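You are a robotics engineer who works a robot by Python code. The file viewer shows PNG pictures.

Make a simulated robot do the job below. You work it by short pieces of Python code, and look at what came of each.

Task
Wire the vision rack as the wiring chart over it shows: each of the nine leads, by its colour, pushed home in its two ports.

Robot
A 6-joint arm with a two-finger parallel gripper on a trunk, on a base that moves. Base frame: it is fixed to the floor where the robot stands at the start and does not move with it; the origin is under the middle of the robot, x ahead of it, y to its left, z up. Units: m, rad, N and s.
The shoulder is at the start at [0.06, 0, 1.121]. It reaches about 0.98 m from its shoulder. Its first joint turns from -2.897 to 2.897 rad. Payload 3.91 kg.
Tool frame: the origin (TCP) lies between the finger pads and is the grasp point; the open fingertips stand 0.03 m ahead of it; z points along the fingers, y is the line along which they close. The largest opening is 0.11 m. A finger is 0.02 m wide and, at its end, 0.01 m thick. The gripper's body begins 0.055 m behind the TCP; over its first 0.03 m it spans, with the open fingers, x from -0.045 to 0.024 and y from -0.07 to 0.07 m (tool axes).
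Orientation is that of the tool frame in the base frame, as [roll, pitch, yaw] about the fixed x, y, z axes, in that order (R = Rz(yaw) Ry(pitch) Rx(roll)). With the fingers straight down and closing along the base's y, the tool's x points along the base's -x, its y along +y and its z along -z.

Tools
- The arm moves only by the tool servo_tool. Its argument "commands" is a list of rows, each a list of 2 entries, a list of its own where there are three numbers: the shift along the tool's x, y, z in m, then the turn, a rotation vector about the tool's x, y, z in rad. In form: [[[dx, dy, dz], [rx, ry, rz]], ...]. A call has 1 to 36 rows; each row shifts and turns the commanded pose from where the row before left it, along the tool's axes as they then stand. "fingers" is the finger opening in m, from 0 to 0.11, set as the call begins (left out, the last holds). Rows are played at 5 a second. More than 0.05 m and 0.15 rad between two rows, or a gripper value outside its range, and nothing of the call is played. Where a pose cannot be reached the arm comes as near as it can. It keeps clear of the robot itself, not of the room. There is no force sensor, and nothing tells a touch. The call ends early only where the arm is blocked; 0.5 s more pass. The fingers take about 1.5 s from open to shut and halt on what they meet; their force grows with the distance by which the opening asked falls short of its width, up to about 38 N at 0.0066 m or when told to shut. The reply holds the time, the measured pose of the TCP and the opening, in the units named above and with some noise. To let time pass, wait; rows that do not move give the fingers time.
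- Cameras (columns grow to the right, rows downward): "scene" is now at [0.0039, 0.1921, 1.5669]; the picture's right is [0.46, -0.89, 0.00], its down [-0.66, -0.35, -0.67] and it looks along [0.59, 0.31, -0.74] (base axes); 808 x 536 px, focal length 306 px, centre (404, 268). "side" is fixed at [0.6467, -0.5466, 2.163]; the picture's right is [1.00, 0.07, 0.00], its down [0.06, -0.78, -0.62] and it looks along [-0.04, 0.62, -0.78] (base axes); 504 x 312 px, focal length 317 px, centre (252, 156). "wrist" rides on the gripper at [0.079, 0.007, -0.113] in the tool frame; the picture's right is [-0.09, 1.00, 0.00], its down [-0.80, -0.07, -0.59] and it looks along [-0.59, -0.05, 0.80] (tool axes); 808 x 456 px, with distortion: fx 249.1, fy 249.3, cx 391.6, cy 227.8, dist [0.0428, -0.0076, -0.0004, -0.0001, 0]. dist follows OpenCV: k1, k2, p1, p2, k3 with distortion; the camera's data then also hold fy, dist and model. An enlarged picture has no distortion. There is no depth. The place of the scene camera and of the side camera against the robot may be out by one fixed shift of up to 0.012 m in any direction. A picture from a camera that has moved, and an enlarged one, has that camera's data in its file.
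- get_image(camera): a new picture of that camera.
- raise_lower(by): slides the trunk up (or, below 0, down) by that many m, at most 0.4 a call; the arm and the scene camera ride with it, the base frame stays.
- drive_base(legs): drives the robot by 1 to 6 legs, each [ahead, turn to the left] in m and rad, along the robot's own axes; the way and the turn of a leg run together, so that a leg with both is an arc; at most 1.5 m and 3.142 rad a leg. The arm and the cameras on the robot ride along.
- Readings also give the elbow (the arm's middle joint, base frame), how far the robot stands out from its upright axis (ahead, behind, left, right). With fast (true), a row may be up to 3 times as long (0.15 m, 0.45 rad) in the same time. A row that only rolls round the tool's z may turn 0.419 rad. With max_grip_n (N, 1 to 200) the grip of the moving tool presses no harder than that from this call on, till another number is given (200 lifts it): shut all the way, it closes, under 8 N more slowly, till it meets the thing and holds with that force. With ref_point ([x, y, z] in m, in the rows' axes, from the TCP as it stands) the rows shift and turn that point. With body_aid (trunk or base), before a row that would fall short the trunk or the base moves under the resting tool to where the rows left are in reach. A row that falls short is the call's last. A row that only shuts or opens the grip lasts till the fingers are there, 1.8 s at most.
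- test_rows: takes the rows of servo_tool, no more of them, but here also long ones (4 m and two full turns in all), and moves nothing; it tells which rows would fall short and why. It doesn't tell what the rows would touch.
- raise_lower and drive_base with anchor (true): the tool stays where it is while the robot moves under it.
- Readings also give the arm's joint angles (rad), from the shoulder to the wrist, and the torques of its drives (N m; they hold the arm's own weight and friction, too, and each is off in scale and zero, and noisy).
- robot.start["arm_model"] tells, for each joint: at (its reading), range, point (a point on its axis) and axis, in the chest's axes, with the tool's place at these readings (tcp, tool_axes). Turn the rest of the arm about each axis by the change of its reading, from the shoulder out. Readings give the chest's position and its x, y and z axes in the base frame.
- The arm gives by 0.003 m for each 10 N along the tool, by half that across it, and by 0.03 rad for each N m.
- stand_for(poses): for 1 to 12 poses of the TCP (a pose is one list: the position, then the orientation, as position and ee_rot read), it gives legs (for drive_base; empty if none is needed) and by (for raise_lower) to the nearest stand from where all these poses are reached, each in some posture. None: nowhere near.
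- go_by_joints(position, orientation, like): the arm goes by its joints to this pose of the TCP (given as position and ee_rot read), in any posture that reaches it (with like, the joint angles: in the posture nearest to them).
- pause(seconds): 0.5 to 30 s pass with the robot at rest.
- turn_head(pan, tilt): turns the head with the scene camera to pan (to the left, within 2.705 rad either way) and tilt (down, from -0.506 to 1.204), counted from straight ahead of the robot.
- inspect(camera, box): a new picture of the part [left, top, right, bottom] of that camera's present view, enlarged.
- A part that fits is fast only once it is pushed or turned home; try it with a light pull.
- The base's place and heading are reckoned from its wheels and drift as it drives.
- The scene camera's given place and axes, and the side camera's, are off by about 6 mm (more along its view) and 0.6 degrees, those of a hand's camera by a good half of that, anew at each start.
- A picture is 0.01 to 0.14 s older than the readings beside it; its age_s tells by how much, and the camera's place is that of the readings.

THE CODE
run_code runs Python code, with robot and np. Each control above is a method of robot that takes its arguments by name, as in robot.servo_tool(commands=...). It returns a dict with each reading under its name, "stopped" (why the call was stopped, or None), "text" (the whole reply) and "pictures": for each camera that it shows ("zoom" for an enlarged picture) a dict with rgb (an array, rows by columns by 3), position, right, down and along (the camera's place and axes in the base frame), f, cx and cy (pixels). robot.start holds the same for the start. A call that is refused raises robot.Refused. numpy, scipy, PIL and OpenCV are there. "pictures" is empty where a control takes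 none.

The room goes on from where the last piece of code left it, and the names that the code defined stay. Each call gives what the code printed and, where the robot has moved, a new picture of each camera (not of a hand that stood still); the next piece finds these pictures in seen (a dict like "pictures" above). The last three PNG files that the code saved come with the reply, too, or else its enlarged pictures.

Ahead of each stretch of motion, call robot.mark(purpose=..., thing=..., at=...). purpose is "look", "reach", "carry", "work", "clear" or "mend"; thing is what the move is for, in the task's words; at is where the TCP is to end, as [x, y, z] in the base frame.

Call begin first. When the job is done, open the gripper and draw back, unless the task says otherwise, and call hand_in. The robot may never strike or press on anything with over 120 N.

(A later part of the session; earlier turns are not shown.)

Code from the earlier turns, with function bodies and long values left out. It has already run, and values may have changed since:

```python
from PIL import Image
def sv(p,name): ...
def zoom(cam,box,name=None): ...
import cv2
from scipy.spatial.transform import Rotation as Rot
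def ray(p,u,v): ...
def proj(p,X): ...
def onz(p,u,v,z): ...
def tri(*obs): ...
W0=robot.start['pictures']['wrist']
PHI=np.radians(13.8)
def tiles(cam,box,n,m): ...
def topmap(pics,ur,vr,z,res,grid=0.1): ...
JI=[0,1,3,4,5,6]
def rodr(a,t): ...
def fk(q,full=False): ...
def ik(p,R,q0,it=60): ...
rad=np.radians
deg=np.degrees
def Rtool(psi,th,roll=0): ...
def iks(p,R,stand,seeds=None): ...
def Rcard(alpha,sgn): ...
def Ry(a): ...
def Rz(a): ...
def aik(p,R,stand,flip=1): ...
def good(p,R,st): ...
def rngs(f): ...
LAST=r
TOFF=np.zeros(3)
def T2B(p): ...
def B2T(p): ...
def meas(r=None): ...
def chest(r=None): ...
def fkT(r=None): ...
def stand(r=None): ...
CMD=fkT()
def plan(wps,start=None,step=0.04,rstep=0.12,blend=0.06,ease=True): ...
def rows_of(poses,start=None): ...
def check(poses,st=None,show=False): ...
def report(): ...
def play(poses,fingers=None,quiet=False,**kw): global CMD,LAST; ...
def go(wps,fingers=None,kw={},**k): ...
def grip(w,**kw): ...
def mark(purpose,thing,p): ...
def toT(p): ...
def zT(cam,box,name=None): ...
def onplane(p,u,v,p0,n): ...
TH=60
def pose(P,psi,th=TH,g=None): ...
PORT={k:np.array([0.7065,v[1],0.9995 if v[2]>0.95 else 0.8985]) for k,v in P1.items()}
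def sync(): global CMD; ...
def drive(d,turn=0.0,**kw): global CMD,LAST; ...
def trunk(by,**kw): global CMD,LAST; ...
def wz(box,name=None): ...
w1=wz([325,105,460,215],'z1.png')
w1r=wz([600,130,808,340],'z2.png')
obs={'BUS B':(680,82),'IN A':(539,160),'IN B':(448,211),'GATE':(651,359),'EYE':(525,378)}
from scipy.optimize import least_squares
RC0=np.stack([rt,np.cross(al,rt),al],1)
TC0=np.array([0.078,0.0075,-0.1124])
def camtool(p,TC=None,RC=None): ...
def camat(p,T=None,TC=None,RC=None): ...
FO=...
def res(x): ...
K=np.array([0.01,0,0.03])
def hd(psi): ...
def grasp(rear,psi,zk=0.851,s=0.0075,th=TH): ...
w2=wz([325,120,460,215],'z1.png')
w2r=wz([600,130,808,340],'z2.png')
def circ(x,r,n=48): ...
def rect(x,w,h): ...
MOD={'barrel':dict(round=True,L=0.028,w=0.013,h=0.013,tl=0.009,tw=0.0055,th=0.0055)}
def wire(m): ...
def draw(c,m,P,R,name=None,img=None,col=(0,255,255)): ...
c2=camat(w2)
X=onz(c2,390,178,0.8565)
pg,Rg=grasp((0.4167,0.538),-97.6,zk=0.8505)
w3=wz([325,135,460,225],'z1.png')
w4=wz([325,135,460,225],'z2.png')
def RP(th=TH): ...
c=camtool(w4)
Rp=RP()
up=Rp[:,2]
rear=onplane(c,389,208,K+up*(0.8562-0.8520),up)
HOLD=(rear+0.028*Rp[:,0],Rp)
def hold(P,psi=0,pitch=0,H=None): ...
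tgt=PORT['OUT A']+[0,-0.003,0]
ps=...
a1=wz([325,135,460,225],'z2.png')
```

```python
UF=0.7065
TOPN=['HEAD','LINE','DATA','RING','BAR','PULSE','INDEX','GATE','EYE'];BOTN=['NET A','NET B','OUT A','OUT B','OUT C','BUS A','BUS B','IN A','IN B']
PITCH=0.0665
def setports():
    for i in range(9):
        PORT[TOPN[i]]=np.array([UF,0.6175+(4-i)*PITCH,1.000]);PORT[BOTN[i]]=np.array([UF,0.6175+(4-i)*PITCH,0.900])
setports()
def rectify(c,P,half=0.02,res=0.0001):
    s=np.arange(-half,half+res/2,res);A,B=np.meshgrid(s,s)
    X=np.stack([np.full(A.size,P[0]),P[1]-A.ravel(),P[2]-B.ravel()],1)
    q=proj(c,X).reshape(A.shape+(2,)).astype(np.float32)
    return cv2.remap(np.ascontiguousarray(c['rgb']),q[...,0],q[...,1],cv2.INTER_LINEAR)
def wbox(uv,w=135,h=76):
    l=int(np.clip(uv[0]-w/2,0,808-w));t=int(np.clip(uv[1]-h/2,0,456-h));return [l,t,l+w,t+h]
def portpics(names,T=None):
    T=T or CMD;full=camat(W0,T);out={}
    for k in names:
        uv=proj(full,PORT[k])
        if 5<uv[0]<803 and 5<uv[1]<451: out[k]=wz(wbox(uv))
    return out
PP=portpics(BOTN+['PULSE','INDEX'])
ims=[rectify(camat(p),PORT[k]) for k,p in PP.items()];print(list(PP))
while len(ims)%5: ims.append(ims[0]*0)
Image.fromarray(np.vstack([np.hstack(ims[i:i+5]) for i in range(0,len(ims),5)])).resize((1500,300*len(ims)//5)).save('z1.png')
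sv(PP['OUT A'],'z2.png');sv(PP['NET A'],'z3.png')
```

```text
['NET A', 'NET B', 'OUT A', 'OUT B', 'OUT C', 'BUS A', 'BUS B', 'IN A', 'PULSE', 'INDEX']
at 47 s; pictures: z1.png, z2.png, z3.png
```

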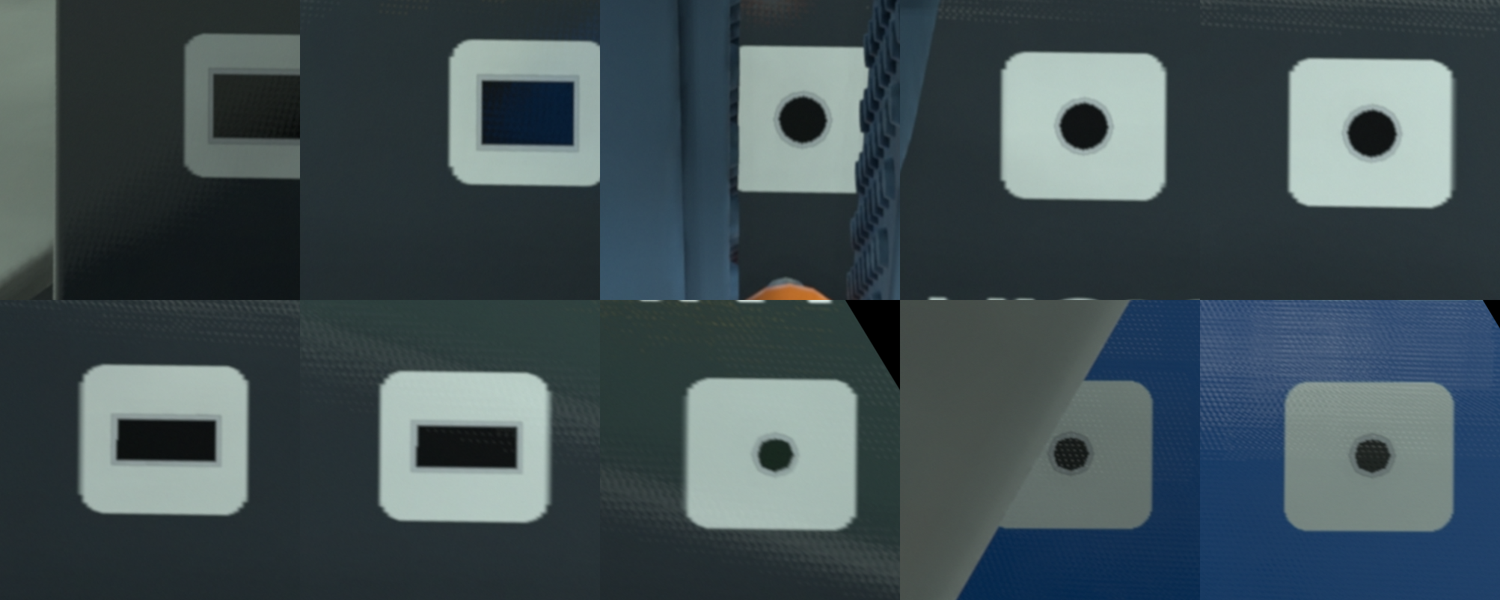

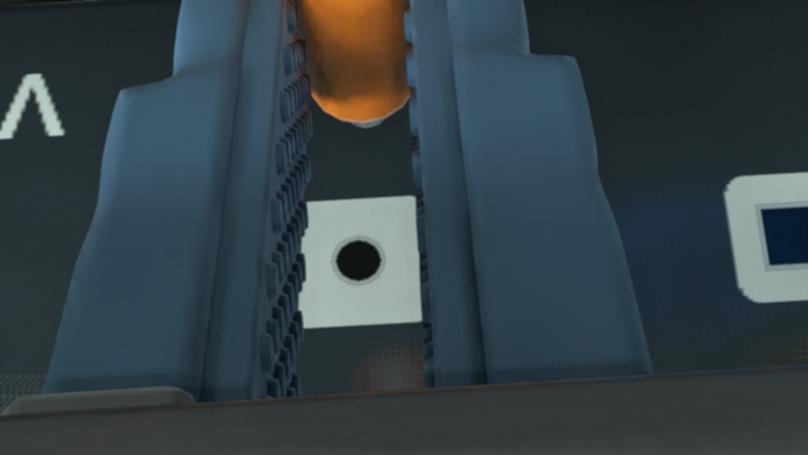

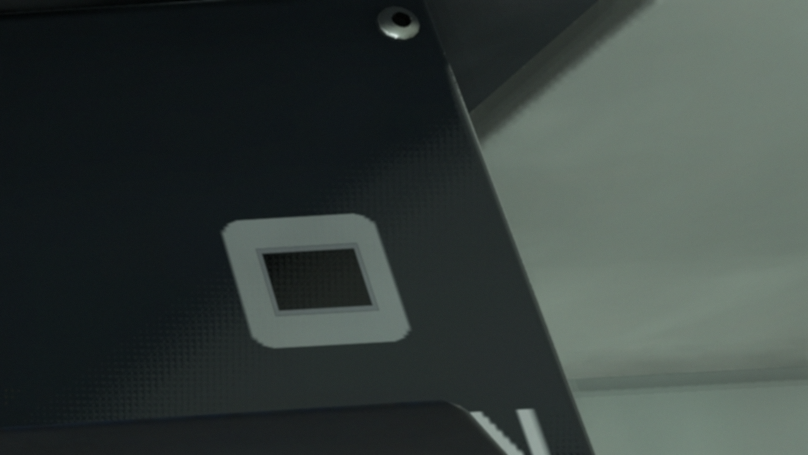

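```python
HOLE={k:('rect',0.0124,0.0086) for k in('HEAD','LINE','NET A','NET B')}
HOLE.update({k:('rect',0.0132,0.0055) for k in('DATA','EYE','BUS A','BUS B')})
HOLE.update({k:('round',0.0064,0.0064) for k in('RING','BAR','GATE','OUT A','OUT B','OUT C')})
HOLE.update({k:('round',0.0046,0.0046) for k in('PULSE','INDEX','IN A','IN B')})
def findhole(c,k,half=0.024,res=0.0001,dbg=False):
    P=PORT[k];g=cv2.GaussianBlur(rectify(c,P,half,res).astype(np.float32)[...,:2].mean(2),(0,0),1.2)
    ty,w,h=HOLE[k];n=int(0.0035/res);tw,th=int(w/res/2)+n,int(h/res/2)+n
    Y,X=np.mgrid[-th:th+1,-tw:tw+1]*res
    T=((X*X+Y*Y>w*w/4) if ty=='round' else ((abs(X)>w/2)|(abs(Y)>h/2))).astype(np.float32)
    m=cv2.matchTemplate(g,T,cv2.TM_CCOEFF_NORMED);_,sc,_,loc=cv2.minMaxLoc(m)
    sub=g[loc[1]:loc[1]+2*th+1,loc[0]:loc[0]+2*tw+1]
    lo=np.median(sub[T==0]);hi=np.median(sub[T==1])
    if sc<0.88 or hi-lo<15: return None
    msk=(sub<lo+0.4*(hi-lo)).astype(np.uint8);nl,lab,stt,cen=cv2.connectedComponentsWithStats(msk);j=lab[th,tw]
    area=stt[j,4]*res*res/(w*h*(np.pi/4 if ty=='round' else 1))
    if j==0 or not 0.8<area<1.22: return None
    cx,cy=cen[j]+loc;Xp=np.array([P[0],P[1]-(cx*res-half),P[2]-(cy*res-half)])
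    return proj(c,Xp),sc,area
def holes(PPs,T=None):
    out=[]
    for k,p in PPs.items():
        r=findhole(camat(p,T),k)
        if r: out.append((k,p,r[0]))
    return out
def pnp(ob,T0,sr=0.006,sp=0.01,show=True):
    def pose_(x): return T0[0]+x[:3],Rot.from_rotvec(x[3:]).as_matrix()@T0[1]
    def f(x):
        T=pose_(x);return np.r_[np.concatenate([(proj(camat(p,T),PORT[k])-uv)/p['f']*1400 for k,p,uv in ob]),x[:3]/sp,x[3:]/sr]
    s=least_squares(f,np.zeros(6),loss='soft_l1',f_scale=1.5,x_scale=1e-3)
    if show: print('pnp',[k for k,_,_ in ob],'dp mm',np.round(s.x[:3]*1e3,2),'dr mrad',np.round(s.x[3:]*1e3,1),'rms px %.2f'%np.sqrt(np.mean(s.fun[:-6]**2)))
    return pose_(s.x),s
ob=holes(PP);T,s=pnp(ob,CMD);print(np.round(s.fun[:-6].reshape(-1,2),1).T)
ob1=holes({k:w1r for k in obs},w1['cmd']);T1,s=pnp(ob1,w1['cmd'])
ob2=holes({k:w2r for k in('IN A','IN B')},w2['cmd']);print(len(ob2))
print('plug front',T[0]+T[1]@HOLD[0],'axis',T[1]@HOLD[1][:,0],PORT['OUT A'])
VIEWS=[(w1,ob1),(w2,ob2),(a1,ob)]
```

```text
pnp ['NET A', 'NET B', 'OUT A', 'OUT B', 'OUT C', 'BUS A', 'BUS B', 'IN A', 'PULSE', 'INDEX'] dp mm [-9.1   6.01  0.12] dr mrad [-4.8  4.  20.3] rms px 1.53
[[ 0.5  0.3  0.2 -0.   0.1  0.  -0.5 -0.5 -0.  -0.1]
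 [-0.2 -0.1  0.2  0.2  0.7  0.9  0.9  1.7 -4.7 -4.3]]
pnp ['BUS B', 'IN A', 'IN B', 'GATE', 'EYE'] dp mm [-4.01  4.94 -1.37] dr mrad [-1.  -4.1  8.2] rms px 0.28
2
plug front [0.6523 0.7543 0.9005] axis [ 0.9998  0.0202 -0.004 ] [0.7065 0.7505 0.9   ]
at 47 s; pictures: none, as the robot has not moved
```

```python
IDX={k:(i,1) for i,k in enumerate(TOPN)};IDX.update({k:(i,0) for i,k in enumerate(BOTN)})
def joint(VIEWS,stands=None,show=True):
    nv=len(VIEWS);stands=stands or [0]*nv;ns=max(stands)+1
    def unpack(x):
        return TC0+x[:3],Rot.from_rotvec(x[3:6]).as_matrix()@RC0,0.0665+x[6],0.1+x[7],0.9+x[8]
    def f(x):
        TC,RC,pit,dz,zb=unpack(x);out=[]
        for p,X,uv in FO:
            X=np.array(X);X[1]+=np.sign(X[1])*x[9];X[0]+=np.sign(X[0])*x[10];X[2]+=x[11]
            out+=list((proj(camtool(p,TC,RC),X)-uv)/1.5)
        out+=list(x[:3]/0.004)+list(x[3:6]/0.007)+[x[9]/0.0007,x[10]/0.001,x[11]/0.0005]
        for i,(v,ob) in enumerate(VIEWS):
            e=x[12+3*ns+6*i:18+3*ns+6*i];sx=x[12+3*stands[i]:15+3*stands[i]]
            T=(v['cmd'][0]+e[:3],Rot.from_rotvec(e[3:]).as_matrix()@v['cmd'][1])
            for k,p,uv in ob:
                j,r=IDX[k];X=np.array([UF+sx[0],0.6175+sx[1],zb+r*dz])+Rz(sx[2])@[0,(4-j)*pit,0]
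                out+=list((proj(camat(p,T,TC,RC),X)-uv)/p['f']*1400/0.6)
            out+=list(e[:3]/0.0007)+list(e[3:]/0.003)
        return np.array(out)
    s=least_squares(f,np.zeros(12+3*ns+6*nv),x_scale=1e-3,loss='soft_l1',f_scale=2)
    sd=np.sqrt(np.diag(np.linalg.pinv(s.jac.T@s.jac)))
    if show:
        print('cam t',s.x[:3]*1e3,sd[:3]*1e3,'\ncam r',s.x[3:6]*1e3,sd[3:6]*1e3,'\npitch,dz,zb',unpack(s.x)[2:],sd[6:9]*1e3,'\nfinger',s.x[9:12]*1e3,'\nrack',s.x[12:12+3*ns].reshape(-1,3)*1e3,sd[12:15]*1e3,'cost',2*s.cost,len(s.fun))
        print(np.round(s.x[12+3*ns:].reshape(-1,6)*1e3,1))
    return s,unpack(s.x)
s,U=joint(VIEWS)
```

```text
cam t [-2.8288 -1.4656 -0.1446] [0.438  0.4925 0.797 ] 
cam r [-2.1576  0.8078 -7.6993] [2.4926 1.8555 2.4636] 
pitch,dz,zb (np.float64(0.06634191234265469), np.float64(0.10050658396374848), np.float64(0.9003559815727811)) [0.7792 1.1726 1.5788] 
finger [ 0.5375 -0.4806 -0.0948] 
rack [[  6.8903  -7.0457 -10.8742]] [3.0637 1.6757 2.6559] cost 11.162443052470028 73
[[-0.1  0.3  0.4  0.5 -4.1 -2.3]
 [ 0.1  0.1 -0.2 -0.4  1.   1.7]
 [-0.  -0.4 -0.2 -3.4  0.3  1.8]]
at 47 s; pictures: none, as the robot has not moved
```

```python
TCX,RCX=U[0],U[1];PITCH=0.066;setports()
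def reframe(T):
    """T: true tool pose in the rack-tied frame for the present CMD; shifts the frame in x, y, yaw"""
    global PHI,TOFF,CMD
    a=Rot.from_matrix(T[1]@CMD[1].T).as_rotvec()[2];pb=T2B(CMD[0]);Rb=Rz(PHI)@CMD[1]
    PHI-=a;TOFF=pb-Rz(PHI)@np.array([T[0][0],T[0][1],CMD[0][2]]);CMD=(B2T(pb),Rz(PHI).T@Rb)
def hull_pts(c,m,P,R):
    if m['round']:
        b=m.get('b',0.0005);pts=np.vstack([circ(0,m['w']/2-b,96),circ(-b,m['w']/2,96),circ(-m['L']+b,m['w']/2,96),circ(-m['L'],m['w']/2-b,96)])
    else:
        b=m.get('b',0.0012);n=np.array([[x,y,z] for x in(0,.5,1) for y in(0,.5,1) for z in(0,.5,1) if x+y+z>0],float);n/=np.linalg.norm(n,axis=1)[:,None]
        pts=np.vstack([np.array([-m['L']/2,0,0])+(np.array([m['L']/2-b,m['w']/2-b,m['h']/2-b])+b*n)*[i,j,k] for i in(1,-1) for j in(1,-1) for k in(1,-1)])
    q=proj(c,P+pts@R.T);idx=cv2.convexHull(q.astype(np.float32),returnPoints=False)[:,0]
    X=pts[idx];Q=q[idx];S=[];N=[];cen=Q.mean(0)
    Lc=np.r_[0,np.cumsum(np.linalg.norm(np.roll(Q,-1,0)-Q,axis=1))]
    for t in np.linspace(0,Lc[-1],140,endpoint=False):
        i=np.searchsorted(Lc,t,'right')-1;j=(i+1)%len(Q);f=(t-Lc[i])/max(Lc[i+1]-Lc[i],1e-9)
        d=Q[j]-Q[i];n=np.array([d[1],-d[0]])/max(np.linalg.norm(d),1e-9)
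        if n@(Q[i]-cen)<0:n=-n
        S.append(X[i]*(1-f)+X[j]*f);N.append(n)
    return np.array(S),np.array(N)
def snap(c,q,N,rng):
    lab=cv2.GaussianBlur(cv2.cvtColor(np.ascontiguousarray(c['rgb']),cv2.COLOR_RGB2LAB).astype(np.float32),(0,0),1.0)
    ts=np.arange(-rng,rng+.01,0.5);pp=(q[:,None,:]+ts[None,:,None]*N[:,None,:]).astype(np.float32)
    v=cv2.remap(lab,pp[...,0],pp[...,1],cv2.INTER_LINEAR,borderMode=cv2.BORDER_REPLICATE)
    g=np.linalg.norm((v[:,2:]-v[:,:-2])*[1,1.6,1.6],axis=2);t=ts[1:-1]
    j=np.argmax(g*np.exp(-0.5*(t/(1.2*rng))**2),1);return t[j],g[np.arange(len(j)),j]
def keep(S,m,held):
    k=~((S[:,0]<-m['L']+0.002)&(np.abs(S[:,1])<0.0048)&(S[:,2]<0))      # behind the strain relief
    k&=~((S[:,0]>-0.002)&(np.abs(S[:,1])<(m['tw']/2+0.0005))&(S[:,2]>0)&bool(m['round']))
    if held: k&=~((np.abs(S[:,1])>m['w']/2-0.0013)&(S[:,0]>-m['L']+0.0035)&(S[:,0]<-0.0001))
    return k
def fitplug(cams,m,P,R,free,prior,held=False,name=None,rngs=(14,8,5,3),dims=()):
    """free: indices of [dx,dy,dz (plug axes), roll,pitch,yaw]; prior: sigmas"""
    P0,R0_=np.array(P,float),R;x=np.zeros(len(free)+len(dims));m0=dict(m)
    def un(x):
        e=np.zeros(6);e[list(free)]=x[:len(free)];mm=dict(m0)
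        for i,d in enumerate(dims):
            mm[d]=m0[d]+x[len(free)+i]
        if mm['round']: mm['h']=mm['w']
        return P0+R0_@e[:3],R0_@Rot.from_rotvec(e[3:]).as_matrix(),mm
    for rg in rngs:
        P,R,mm=un(x);D=[]
        for c in cams:
            S,N=hull_pts(c,mm,P,R);k=keep(S,mm,held);S,N=S[k],N[k];q=proj(c,P+S@R.T);t,g=snap(c,q,N,rg)
            ok=g>4;D.append((c,S[ok]/[mm['L'],mm['w'],mm['h']],N[ok],(q+t[:,None]*N)[ok]))
        def f(x):
            P,R,mm=un(x);return np.r_[np.concatenate([((proj(c,P+(S*[mm['L'],mm['w'],mm['h']])@R.T)-E)*N).sum(1) for c,S,N,E in D])/1.5,x/np.array(prior)]
        s=least_squares(f,x,loss='cauchy',f_scale=max(0.8,rg/5),x_scale=1e-3);x=s.x
    P,R,mm=un(x);r=s.fun[:-len(x)]*1.5
    print('fit',np.round(x*1e3,2),'inl %d/%d'%((abs(r)<1.5).sum(),len(r)))
    if name:
        c=cams[-1];img=draw(c,mm,P,R)
        for e in D[-1][3]: cv2.circle(img,(int(round(e[0])),int(round(e[1]))),1,(255,0,255),-1)
        Image.fromarray(img).save(name)
    return P,R,mm
P,R,mm=fitplug([camat(w1),camat(w2)],MOD['barrel'],np.array([0.4167,0.538,0.8562])+0.028*hd(-97.6),Rz(rad(-97.6)),[0,1,2,5],[.005,.005,.003,.05,.002,.002],name='z1.png',dims=('L','w'))
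print(P,mm,deg(np.arctan2(R[1,0],R[0,0])))
H=fitplug([camtool(w3)],mm,*HOLD,[0,1,2,5],[.005,.005,.003,.05],name='z2.png');print(Rp.T@(H[0]-K))
H=fitplug([camtool(a1)],mm,*HOLD,[0,1,2,4,5],[.005,.005,.003,.05,.05],held=True,name='z3.png');print(Rp.T@(H[0]-K))
```

```text
fit [-2.47  0.06  1.27  2.51 -0.11 -0.63] inl 210/210
[0.4134 0.5127 0.8575] {'round': True, 'L': np.float64(0.027885523670376177), 'w': np.float64(0.012369843436967228), 'h': np.float64(0.012369843436967228), 'tl': 0.009, 'tw': 0.0055, 'th': 0.0055} -97.45633407569207
fit [-2.77  0.29  1.31  4.49] inl 102/102
[0.0199 0.0004 0.0055]
fit [ -2.75  -0.14   1.41 -11.26   0.57] inl 33/33
[ 0.0199 -0.0001  0.0056]
at 47 s; pictures: z1.png, z2.png, z3.png
```

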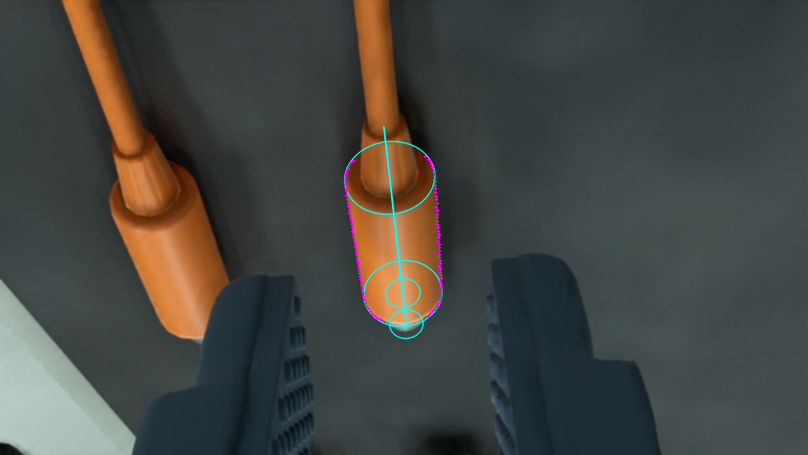

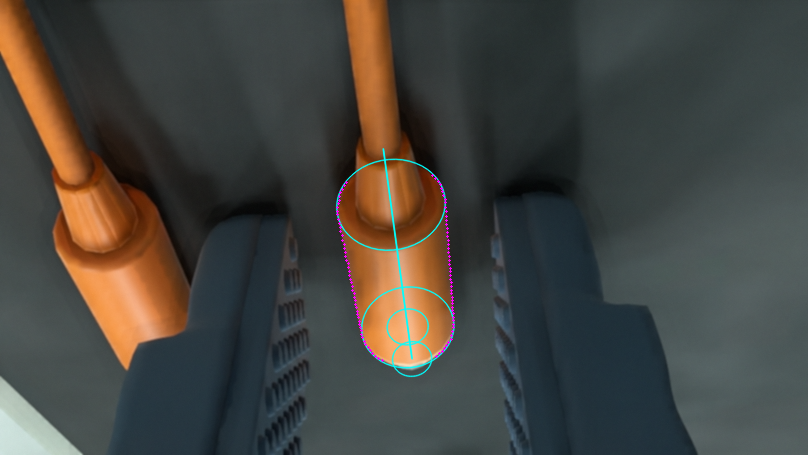

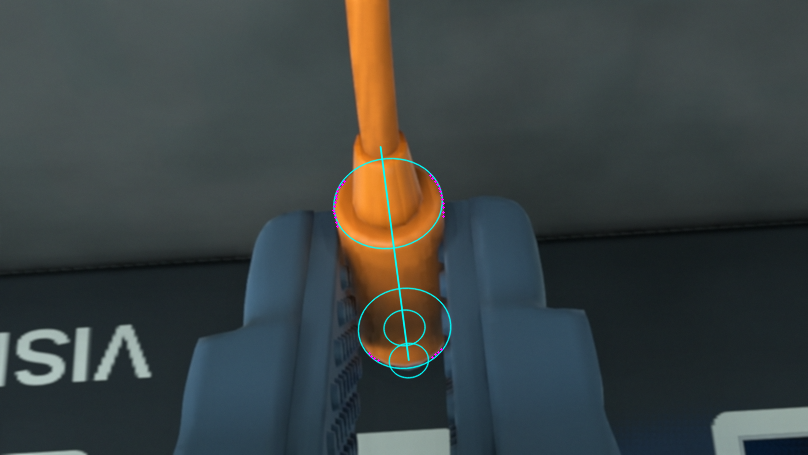

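```python
MOD['barrel']=dict(mm,L=0.028,w=0.0124,h=0.0124)
HOLD=(K+Rp@[0.0199,0.0,0.0056],Rp);CUR='barrel'
T,s=pnp(holes(PP),CMD)
reframe(T)
for p in PP.values(): p['cmd']=CMD
T,s=pnp(holes(PP),CMD,sr=0.003)
def status(T,port):
    hp,hR=HOLD;m=MOD[CUR];F=T[0]+T[1]@hp;A=T[1]@hR;tip=F+A[:,0]*m['tl']
    print(port,'tip-port mm',np.round((tip-PORT[port])*1e3,2),'face gap %.2f'%((PORT[port][0]-F[0])*1e3),'roll,pitch,yaw deg',np.round(Rot.from_matrix(A).as_euler('xyz',degrees=True),2))
def corrected(T,Tw):
    """commanded pose that takes the true pose T to Tw"""
    return CMD[0]+(Tw[0]-T[0]),Tw[1]@T[1].T@CMD[1]
status(T,'OUT A')
go([corrected(T,hold(PORT['OUT A']-[0.014,0,0]))],step=0.015)
def locate(port,T0=None,n=3,extra=()):
    i,r=IDX[port];row=TOPN if r else BOTN
    names=[row[j] for j in range(max(0,i-n),min(9,i+n+1))]+list(extra)
    PPs=portpics(names,T0);ob=holes(PPs,T0);T,s=pnp(ob,T0 or CMD,sr=0.003);return T,ob
def overlay(T,port,name,box=[325,140,460,240]):
    p=wz(box);img=draw(camtool(p),MOD[CUR],*HOLD);c=camat(p,T);ty,w,h=HOLE[port]
    L=circ(0,w/2) if ty=='round' else rect(0,w,h)
    cv2.polylines(img,[np.round(proj(c,PORT[port]+L)*16).astype(np.int32)],True,(255,0,0),1,cv2.LINE_AA,4)
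    Image.fromarray(np.hstack([p['rgb'][:,200:600],img[:,200:600]])).save(name);return p
T,ob=locate('OUT A');status(T,'OUT A');a2=overlay(T,'OUT A','z1.png');VIEWS_B=[(a2,ob)]
zoom('side',[190,70,274,122],'z2.png');
```

```text
pnp ['NET A', 'NET B', 'OUT A', 'OUT B', 'OUT C', 'BUS A', 'BUS B', 'IN A', 'PULSE', 'INDEX'] dp mm [-7.36  5.08 -1.  ] dr mrad [-3.5  0.3 12.6] rms px 0.14
pnp ['NET A', 'NET B', 'OUT A', 'OUT B', 'OUT C', 'BUS A', 'BUS B', 'IN A', 'PULSE', 'INDEX'] dp mm [ 0.   -0.01 -1.01] dr mrad [-3.5  0.2  0. ] rms px 0.14
OUT A tip-port mm [-46.16   3.74   0.89] face gap 55.16 roll,pitch,yaw deg [-0.2   0.01  0.72]
t 49.0 cmd [0.6663 0.7495 0.9264] meas-cmd mm [ 0.4 -0.5  0.9] fk-cmd [-0.4 -0.7  0.8] rot mrad [ 0.5 -1.2  0.7] w 0.0105 
  q [0.99, 0.342, 0.0, 1.868, -0.552, 0.548, 1.002] tq [-0.03, -16.73, -1.05, -8.77, -0.53, -0.54, 0.3] stand [ 0.1541  0.4199 90.0028  0.9307] stopped None
pnp ['NET A', 'NET B', 'OUT B', 'OUT C', 'BUS A'] dp mm [-0.14 -0.81 -0.61] dr mrad [ 1.1  0.  -3.7] rms px 0.16
OUT A tip-port mm [-5.14 -0.82  0.4 ] face gap 14.14 roll,pitch,yaw deg [ 0.26 -0.01 -0.21]
at 49 s; pictures: scene, wrist, side, z1.png, z2.png
```

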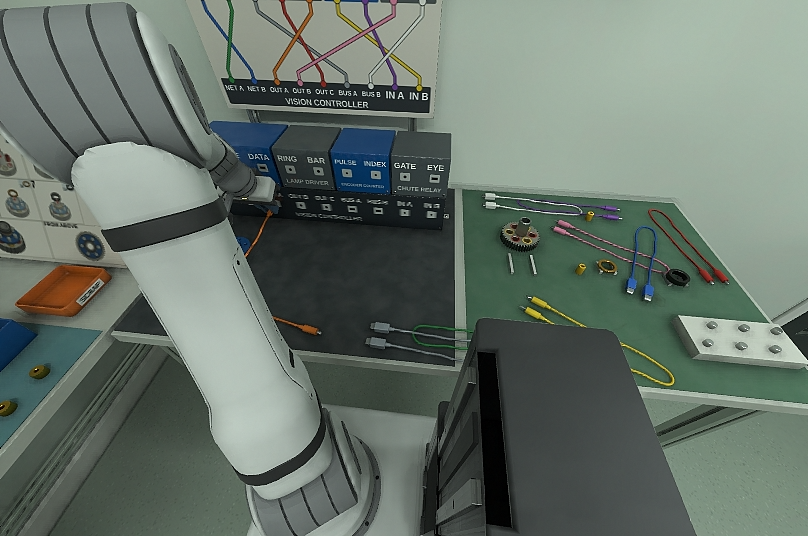

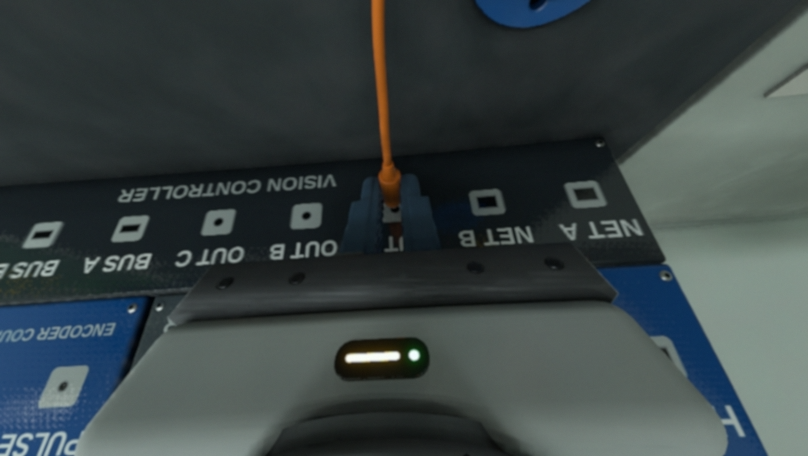

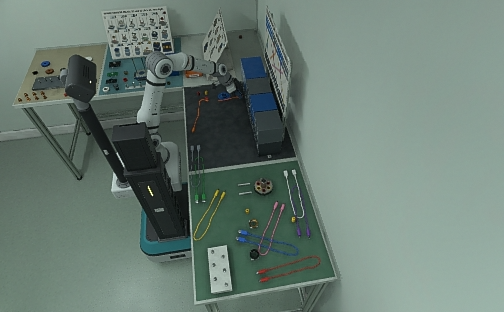

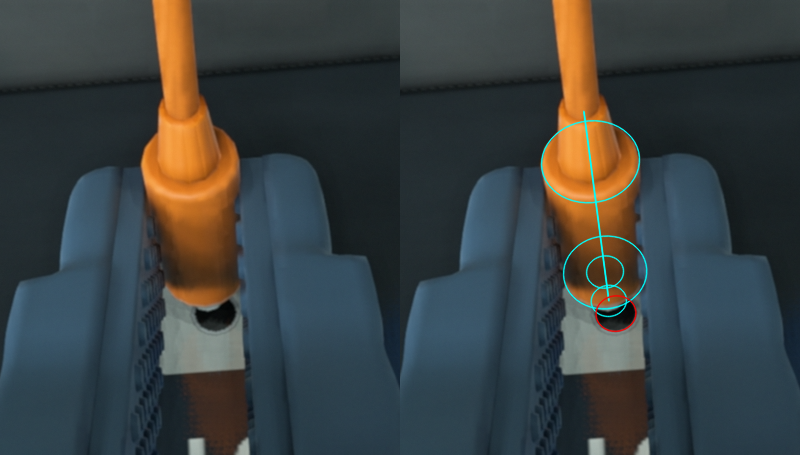

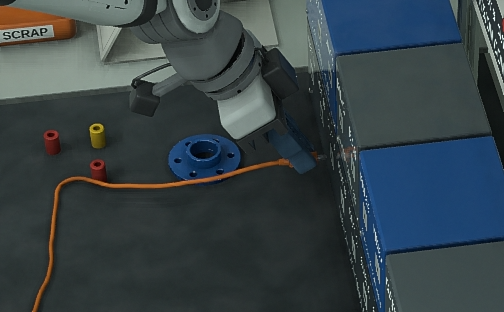

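```python
mark('work','orange lead, plug into OUT A',hold(PORT['OUT A'])[0])
A1_=corrected(T,hold(PORT['OUT A']-[0.0115,0,0]));A2_=corrected(T,hold(PORT['OUT A']-[0.0085,0,0]));A3_=corrected(T,hold(PORT['OUT A']-[0.005,0,0]))
play([A1_,A2_,A3_])
T,ob=locate('OUT A');status(T,'OUT A');a3=overlay(T,'OUT A','z1.png');VIEWS_B.append((a3,ob))
zoom('side',[190,70,274,122],'z2.png');
```

```text
t 50.0 cmd [0.6754 0.7503 0.926 ] meas-cmd mm [-1.4  0.7  0.2] fk-cmd [-1.7 -0.9  0. ] rot mrad [-2.   0.6 -1.1] w 0.0105 
  q [0.997, 0.36, 0.0, 1.843, -0.543, 0.557, 0.983] tq [1.29, -17.08, -0.86, -9.58, -0.71, -0.66, 0.23] stand [ 0.154   0.4202 90.0028  0.9307] stopped None
pnp ['NET A', 'NET B', 'OUT B', 'OUT C', 'BUS A'] dp mm [-1.45 -0.78 -0.91] dr mrad [ 1.4  0.  -5.4] rms px 0.18
OUT A tip-port mm [ 2.69 -0.02 -0.3 ] face gap 6.31 roll,pitch,yaw deg [ 0.02  0.   -0.1 ]
at 50 s; pictures: scene, wrist, side, z1.png, z2.png
```

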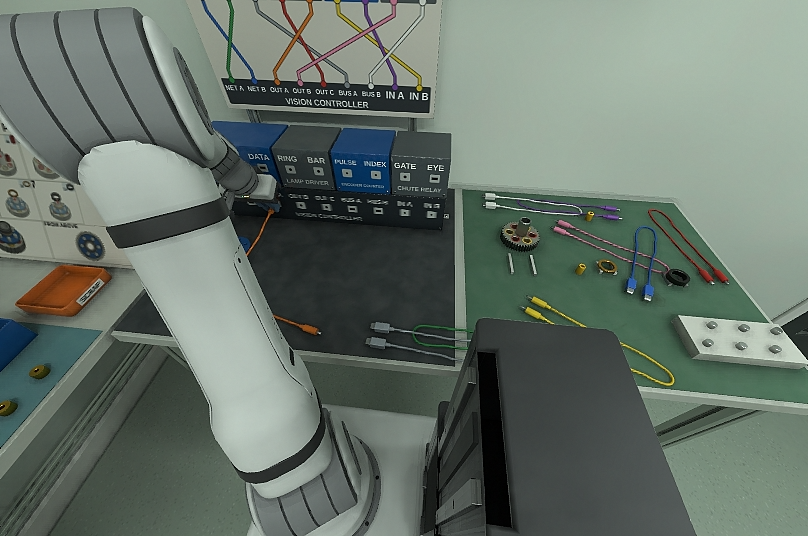

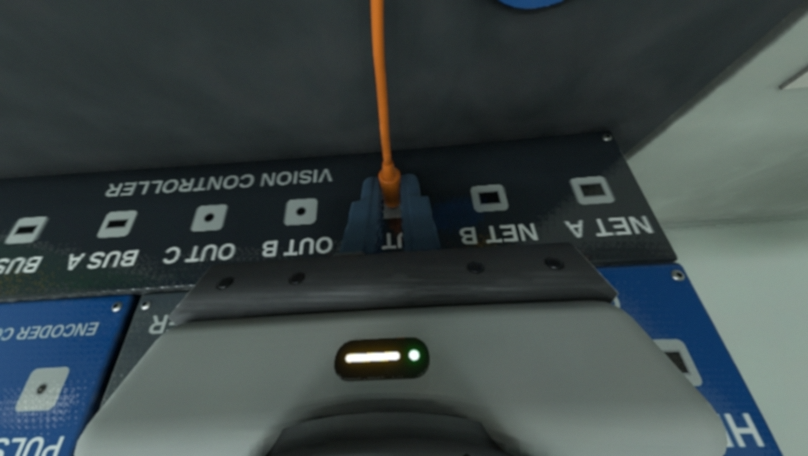

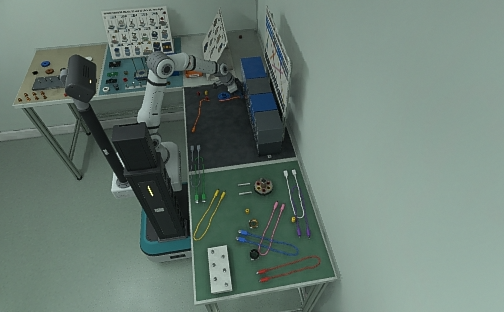

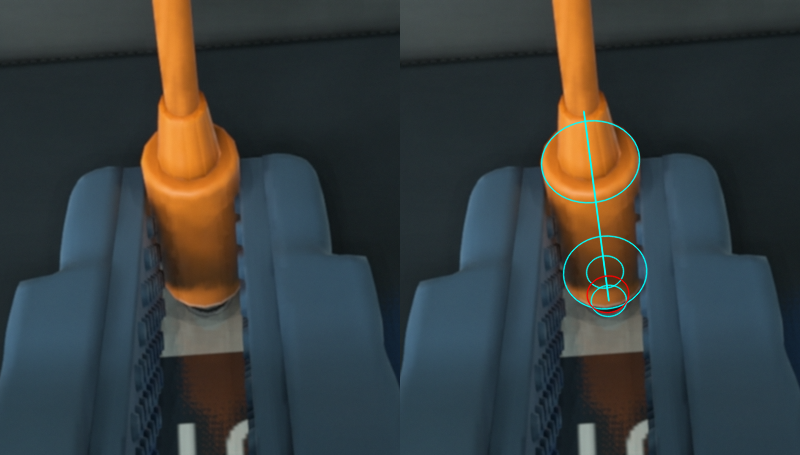

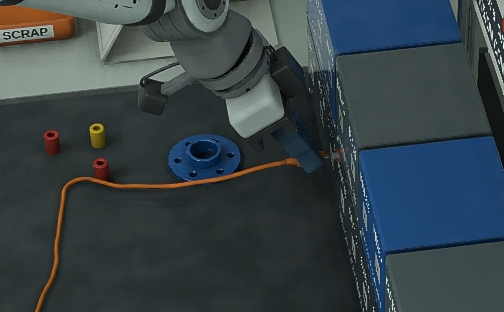

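```python
def shift(d,n=1,**kw):
    d=np.array(d,float);p0,R=CMD;return play([(p0+d*(i+1)/n,R) for i in range(n)],**kw)
shift([0.007,0,0.0002],3)
T,ob=locate('OUT A');status(T,'OUT A');a4=overlay(T,'OUT A','z1.png')
zoom('side',[190,70,274,122],'z2.png');
```

```text
t 50.8 cmd [0.6824 0.7503 0.9262] meas-cmd mm [-5.6  0.2  0.5] fk-cmd [-5.   0.   0.5] rot mrad [-4.6  8.6 -3.6] w 0.0105 
  q [1.0, 0.37, 0.0, 1.824, -0.524, 0.569, 0.958] tq [4.56, -17.36, -1.79, -12.89, -1.51, -1.71, 0.21] stand [ 0.1538  0.4198 90.0028  0.9305] stopped None
pnp ['NET A', 'NET B', 'OUT B', 'OUT C', 'BUS A'] dp mm [-5.44 -0.6  -1.01] dr mrad [-3.2  0.  -6. ] rms px 0.21
OUT A tip-port mm [ 5.7   0.02 -0.2 ] face gap 3.30 roll,pitch,yaw deg [-0.25  0.   -0.13]
at 51 s; pictures: scene, wrist, side, z1.png, z2.png
```

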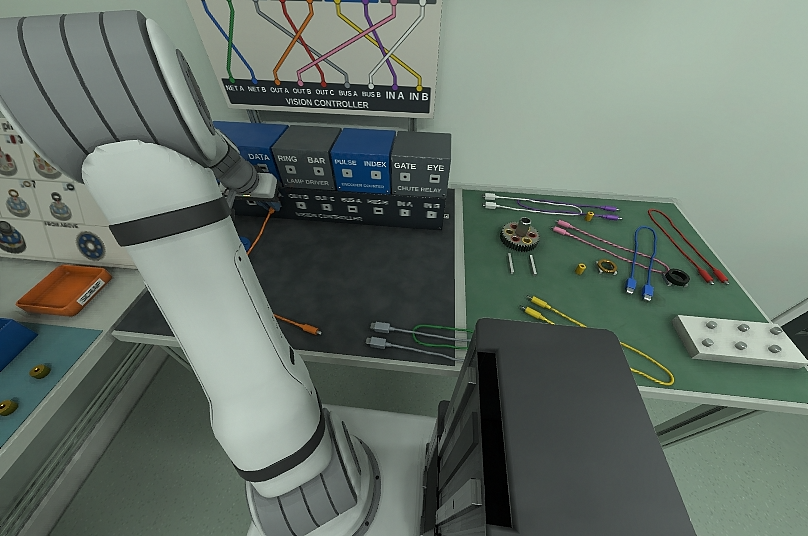

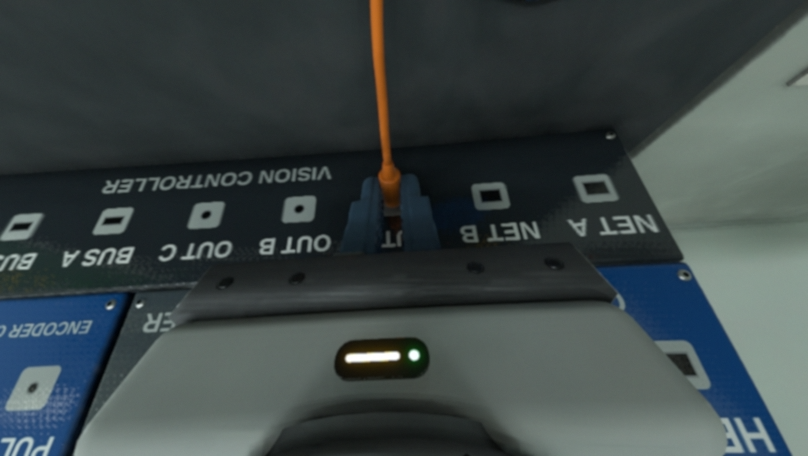

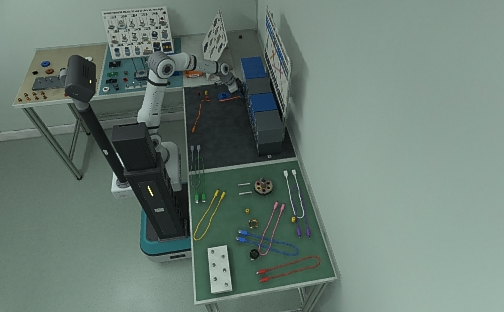

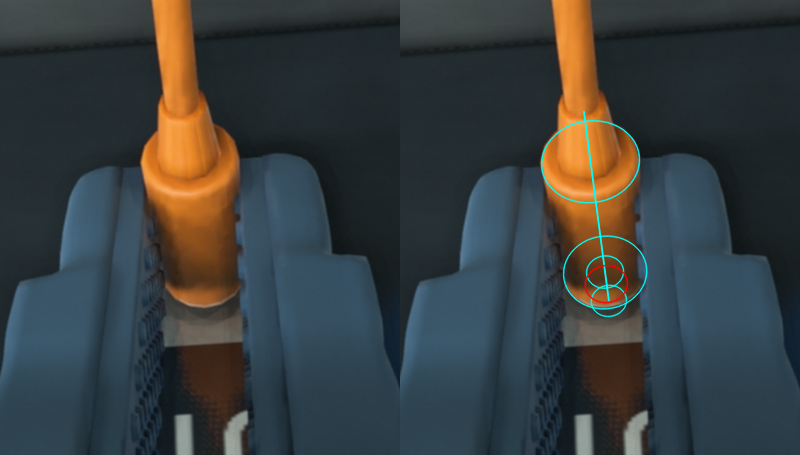

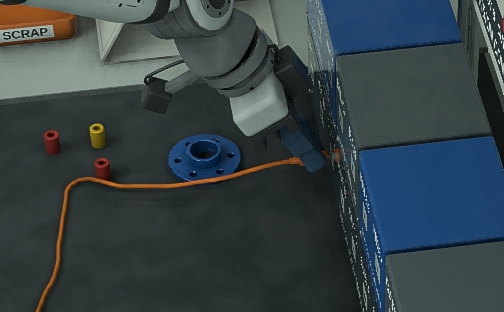

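```python
def force(tq0,show=True):
    c,C=chest();q=np.array(LAST['joint angles']);p,R,ps_,axs=fk(q,True);tip=p+R@HOLD[0]
    J=np.cross(axs,tip-ps_);d=(np.array(LAST['joint torques'])-np.array(tq0))[JI];W=np.array([1/.3,1/.8,1/.4,1/.1,1/.1,1/.1])
    F=C@np.linalg.lstsq(J*W[:,None],d*W,rcond=None)[0]
    if show: print('force on plug N',np.round(F,1))
    return F
TQ0=[-0.03, -16.73, -1.05, -8.77, -0.53, -0.54, 0.3]
force(TQ0)
shift([0.004,0,0],2);force(TQ0)
T,ob=locate('OUT A');status(T,'OUT A');a5=overlay(T,'OUT A','z1.png')
```

```text
force on plug N [12.4 -1.5  0.1]
t 51.4 cmd [0.6864 0.7503 0.9262] meas-cmd mm [-6.2  0.2  0.3] fk-cmd [-5.  -0.2  1.1] rot mrad [-3.8  8.6 -2.1] w 0.0105 
  q [1.005, 0.377, 0.0, 1.812, -0.517, 0.571, 0.948] tq [5.09, -17.02, -0.68, -12.89, -1.71, -1.74, 0.23] stand [ 0.1536  0.4198 90.0028  0.9306] stopped None
force on plug N [13.7 -2.1 -0.3]
pnp ['NET A', 'NET B', 'OUT B', 'OUT C', 'BUS A'] dp mm [-5.51 -0.6  -0.92] dr mrad [-2.6  0.  -6.4] rms px 0.22
OUT A tip-port mm [ 9.63  0.02 -0.11] face gap -0.63 roll,pitch,yaw deg [-0.21  0.   -0.16]
at 51 s; pictures: scene, wrist, side, z1.png
```

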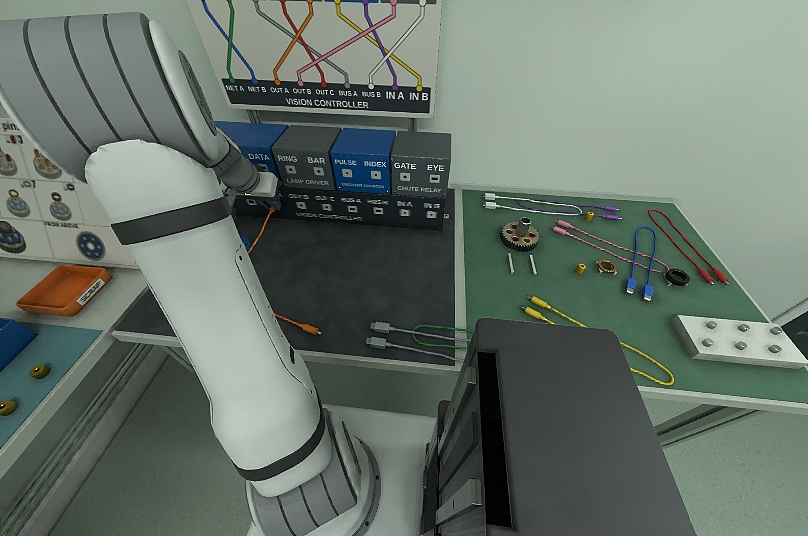

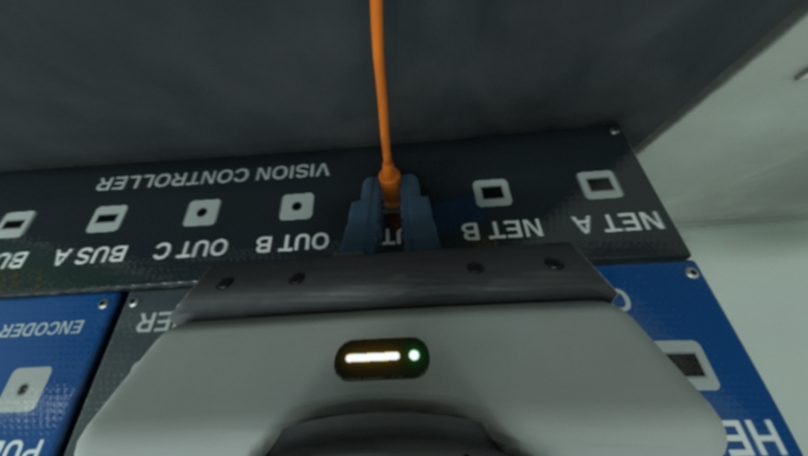

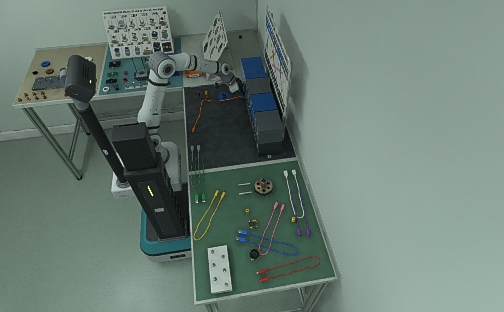

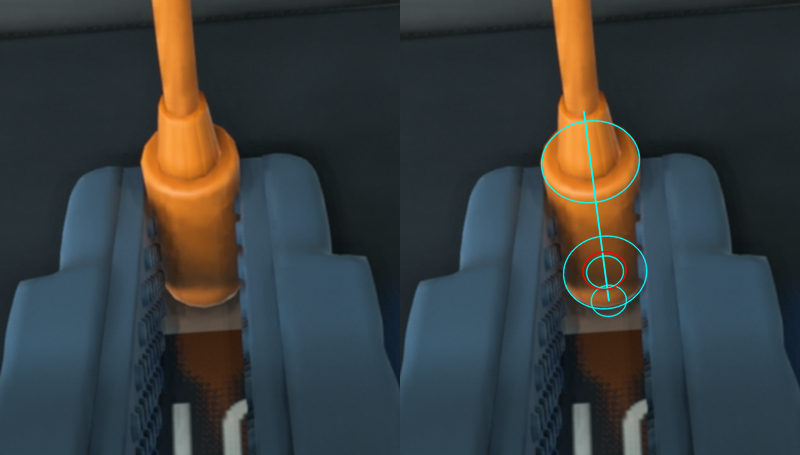

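```python
shift([0.003,0,0],1);force(TQ0)
T,ob=locate('OUT A');status(T,'OUT A');a6=overlay(T,'OUT A','z1.png')
Thome=T;lag=CMD[0][0]-T[0][0];print('lag',lag)
shift([-(lag+0.0017),0,0],2);force(TQ0)
T,ob=locate('OUT A');status(T,'OUT A');a7=overlay(T,'OUT A','z2.png')
```

```text
t 51.8 cmd [0.6894 0.7503 0.9262] meas-cmd mm [-9.   0.2  0.6] fk-cmd [-8.6 -0.3  1.3] rot mrad [-7.3 16.5 -2.1] w 0.0105 
  q [1.007, 0.38, 0.0, 1.805, -0.503, 0.579, 0.932] tq [6.57, -17.26, -1.26, -14.71, -2.35, -2.76, 0.25] stand [ 0.1523  0.4199 90.0028  0.9305] stopped None
force on plug N [20.7 -1.4 -1. ]
pnp ['NET A', 'NET B', 'OUT B', 'OUT C', 'BUS A'] dp mm [-8.44 -0.6  -0.9 ] dr mrad [-4.6  0.  -5.3] rms px 0.21
OUT A tip-port mm [ 9.7   0.01 -0.09] face gap -0.70 roll,pitch,yaw deg [-0.33  0.   -0.1 ]
lag 0.008443451364405385
t 52.5 cmd [0.6793 0.7503 0.9262] meas-cmd mm [0.6 0.1 0.1] fk-cmd [ 1.4 -0.5  0.4] rot mrad [-2.8 -4.4 -5.6] w 0.0105 
  q [1.002, 0.37, 0.0, 1.826, -0.545, 0.557, 0.979] tq [-0.78, -18.18, -0.9, -7.53, -0.02, 0.07, 0.14] stand [ 0.1542  0.42   90.0028  0.9304] stopped None
force on plug N [-5.4 -0.7  1.6]
pnp ['NET A', 'NET B', 'OUT B', 'OUT C', 'BUS A'] dp mm [ 1.63 -0.65 -0.85] dr mrad [-1.5 -0.  -6.2] rms px 0.19
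OUT A tip-port mm [ 9.62 -0.   -0.04] face gap -0.62 roll,pitch,yaw deg [-0.15  0.   -0.15]
at 53 s; pictures: scene, wrist, side, z1.png, z2.png
```

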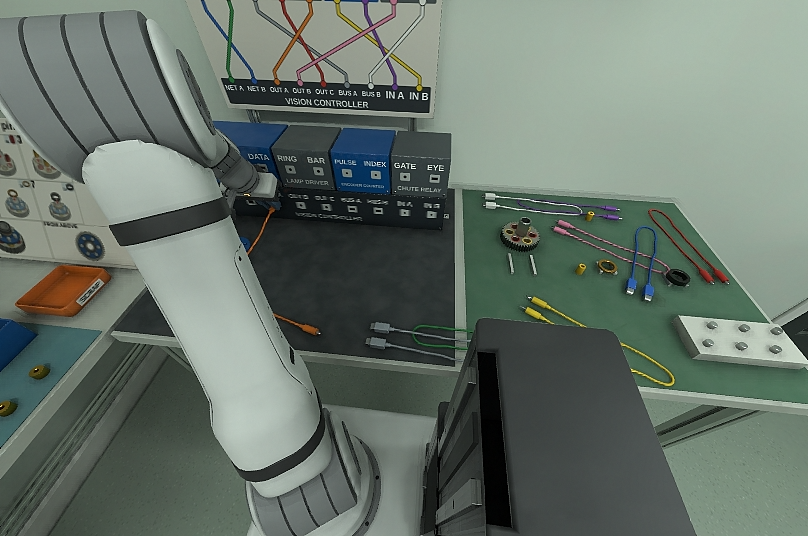

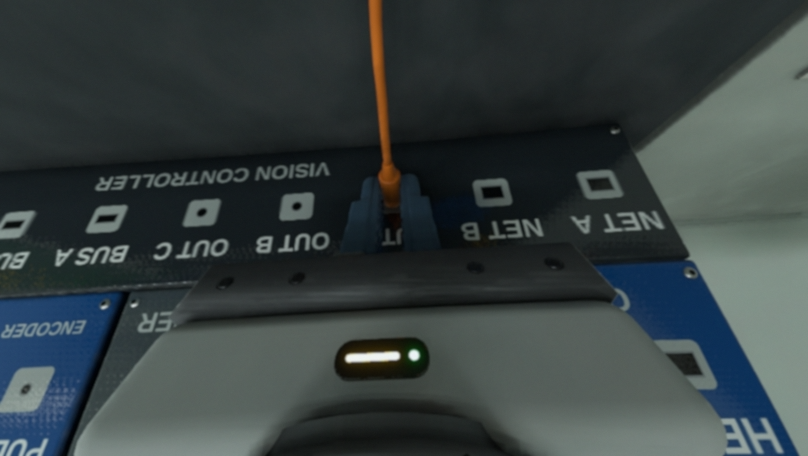

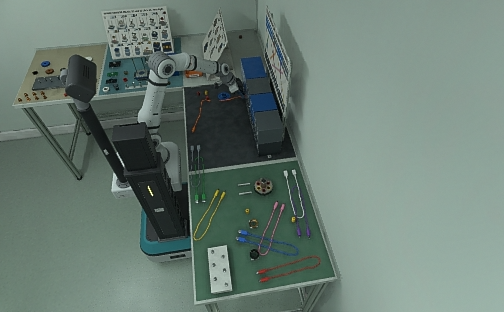

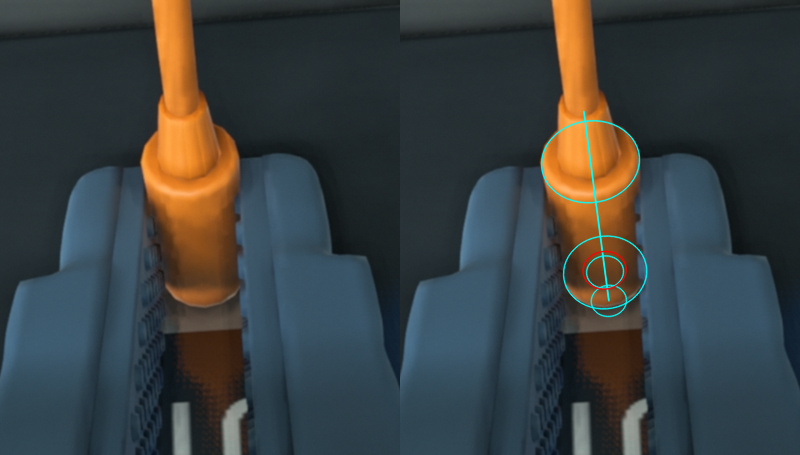

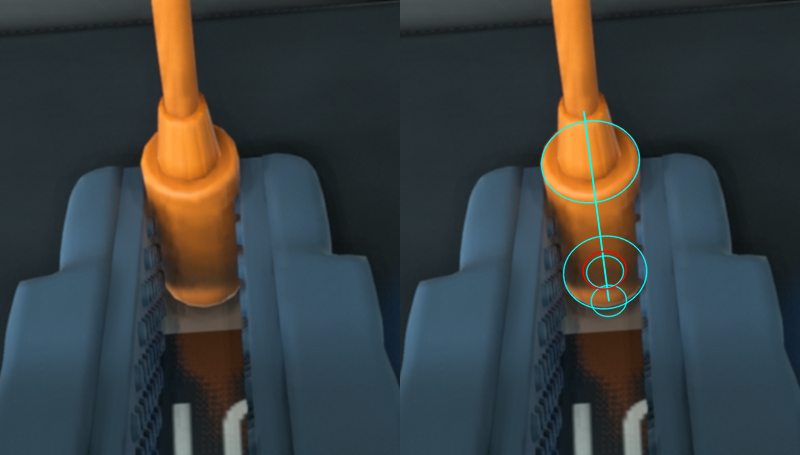

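```python
DONE=['OUT A']
VIEWS_B.append((a7,ob))
def test(ps):
    out=robot.test_rows(commands=rows_of(ps[::max(1,int(np.ceil(len(ps)/35)))]+[ps[-1]]))['text'];print(out)
def release(thing,w):
    mark('clear',thing,CMD[0]-0.04*CMD[1][:,2]);play([(CMD[0]+[0.0012,0,0],CMD[1])],w,quiet=True)
release('orange lead, plug in OUT A',0.024)
ZK=0.8522
pg,Rg=grasp((0.374,0.13),-90,zk=ZK)
up1=(CMD[0]-0.05*CMD[1][:,2]+[-0.01,0,0],CMD[1])
ps=plan([up1,((0.52,0.50,0.99),Rtool(-35,72)),(pg-0.085*Rg[:,2],Rg)]);Q=check(ps,show=True);test(ps)
check(plan([(pg,Rg)],start=ps[-1]));
overlay(T,'OUT A','z1.png');
```

```text
[0.6708 0.7503 0.9381] [ 0.99  0.34  1.84 -0.52  0.58  0.96] 0.528
[0.652  0.7482 0.9603] [ 0.97  0.28  1.86 -0.5   0.62  0.95] 0.521
[0.6327 0.7247 0.9716] [ 0.99  0.21  1.92 -0.48  0.66  0.97] 0.506
[0.6155 0.6906 0.9744] [ 1.03  0.15  1.98 -0.46  0.68  1.  ] 0.486
[0.5984 0.6564 0.9772] [ 1.07  0.09  2.04 -0.44  0.71  1.02] 0.468
[0.5813 0.6222 0.98  ] [ 1.13  0.03  2.09 -0.41  0.74  1.02] 0.452
[0.5641 0.588  0.9828] [ 1.19 -0.03  2.14 -0.37  0.77  1.02] 0.437
[0.547  0.5539 0.9856] [ 1.26 -0.08  2.18 -0.34  0.81  1.  ] 0.424
[0.5301 0.5196 0.9874] [ 1.34 -0.13  2.22 -0.32  0.83  0.99] 0.412
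[0.5138 0.4851 0.9872] [ 1.42 -0.17  2.26 -0.32  0.85  1.  ] 0.399
[0.498  0.4504 0.985 ] [ 1.5  -0.2   2.3  -0.35  0.85  1.03] 0.386
[0.4825 0.4155 0.9815] [ 1.59 -0.23  2.33 -0.38  0.84  1.06] 0.373
[0.467  0.3806 0.9779] [ 1.69 -0.25  2.37 -0.42  0.82  1.09] 0.362
[0.4515 0.3457 0.9744] [ 1.8  -0.26  2.39 -0.45  0.8   1.12] 0.355
[0.436  0.3108 0.9709] [ 1.91 -0.25  2.4  -0.49  0.77  1.14] 0.35
[0.4205 0.276  0.9674] [ 2.02 -0.24  2.41 -0.53  0.74  1.17] 0.348
[0.405  0.2411 0.9638] [ 2.12 -0.21  2.4  -0.57  0.7   1.2 ] 0.35
[0.3895 0.2062 0.9603] [ 2.23 -0.17  2.39 -0.61  0.67  1.25] 0.355
[0.3792 0.183  0.958 ] [ 2.29 -0.14  2.37 -0.64  0.65  1.28] 0.361
[0.374  0.1713 0.9568] [ 2.32 -0.13  2.36 -0.66  0.64  1.3 ] 0.364
n 20 dmax 0.528 qmin [ 0.97 -0.26  1.84 -0.66  0.58  0.95] qmax [ 2.32  0.34  2.41 -0.32  0.85  1.3 ] dq [0.11 0.07 0.07 0.04 0.04 0.04] 
every row is in reach
n 4 dmax 0.361 qmin [ 2.34 -0.09  2.37 -0.93  0.43  1.33] qmax [ 2.42  0.08  2.38 -0.69  0.6   1.53] dq [0.03 0.08 0.01 0.09 0.08 0.08]
at 53 s; pictures: scene, wrist, side, z1.png
```

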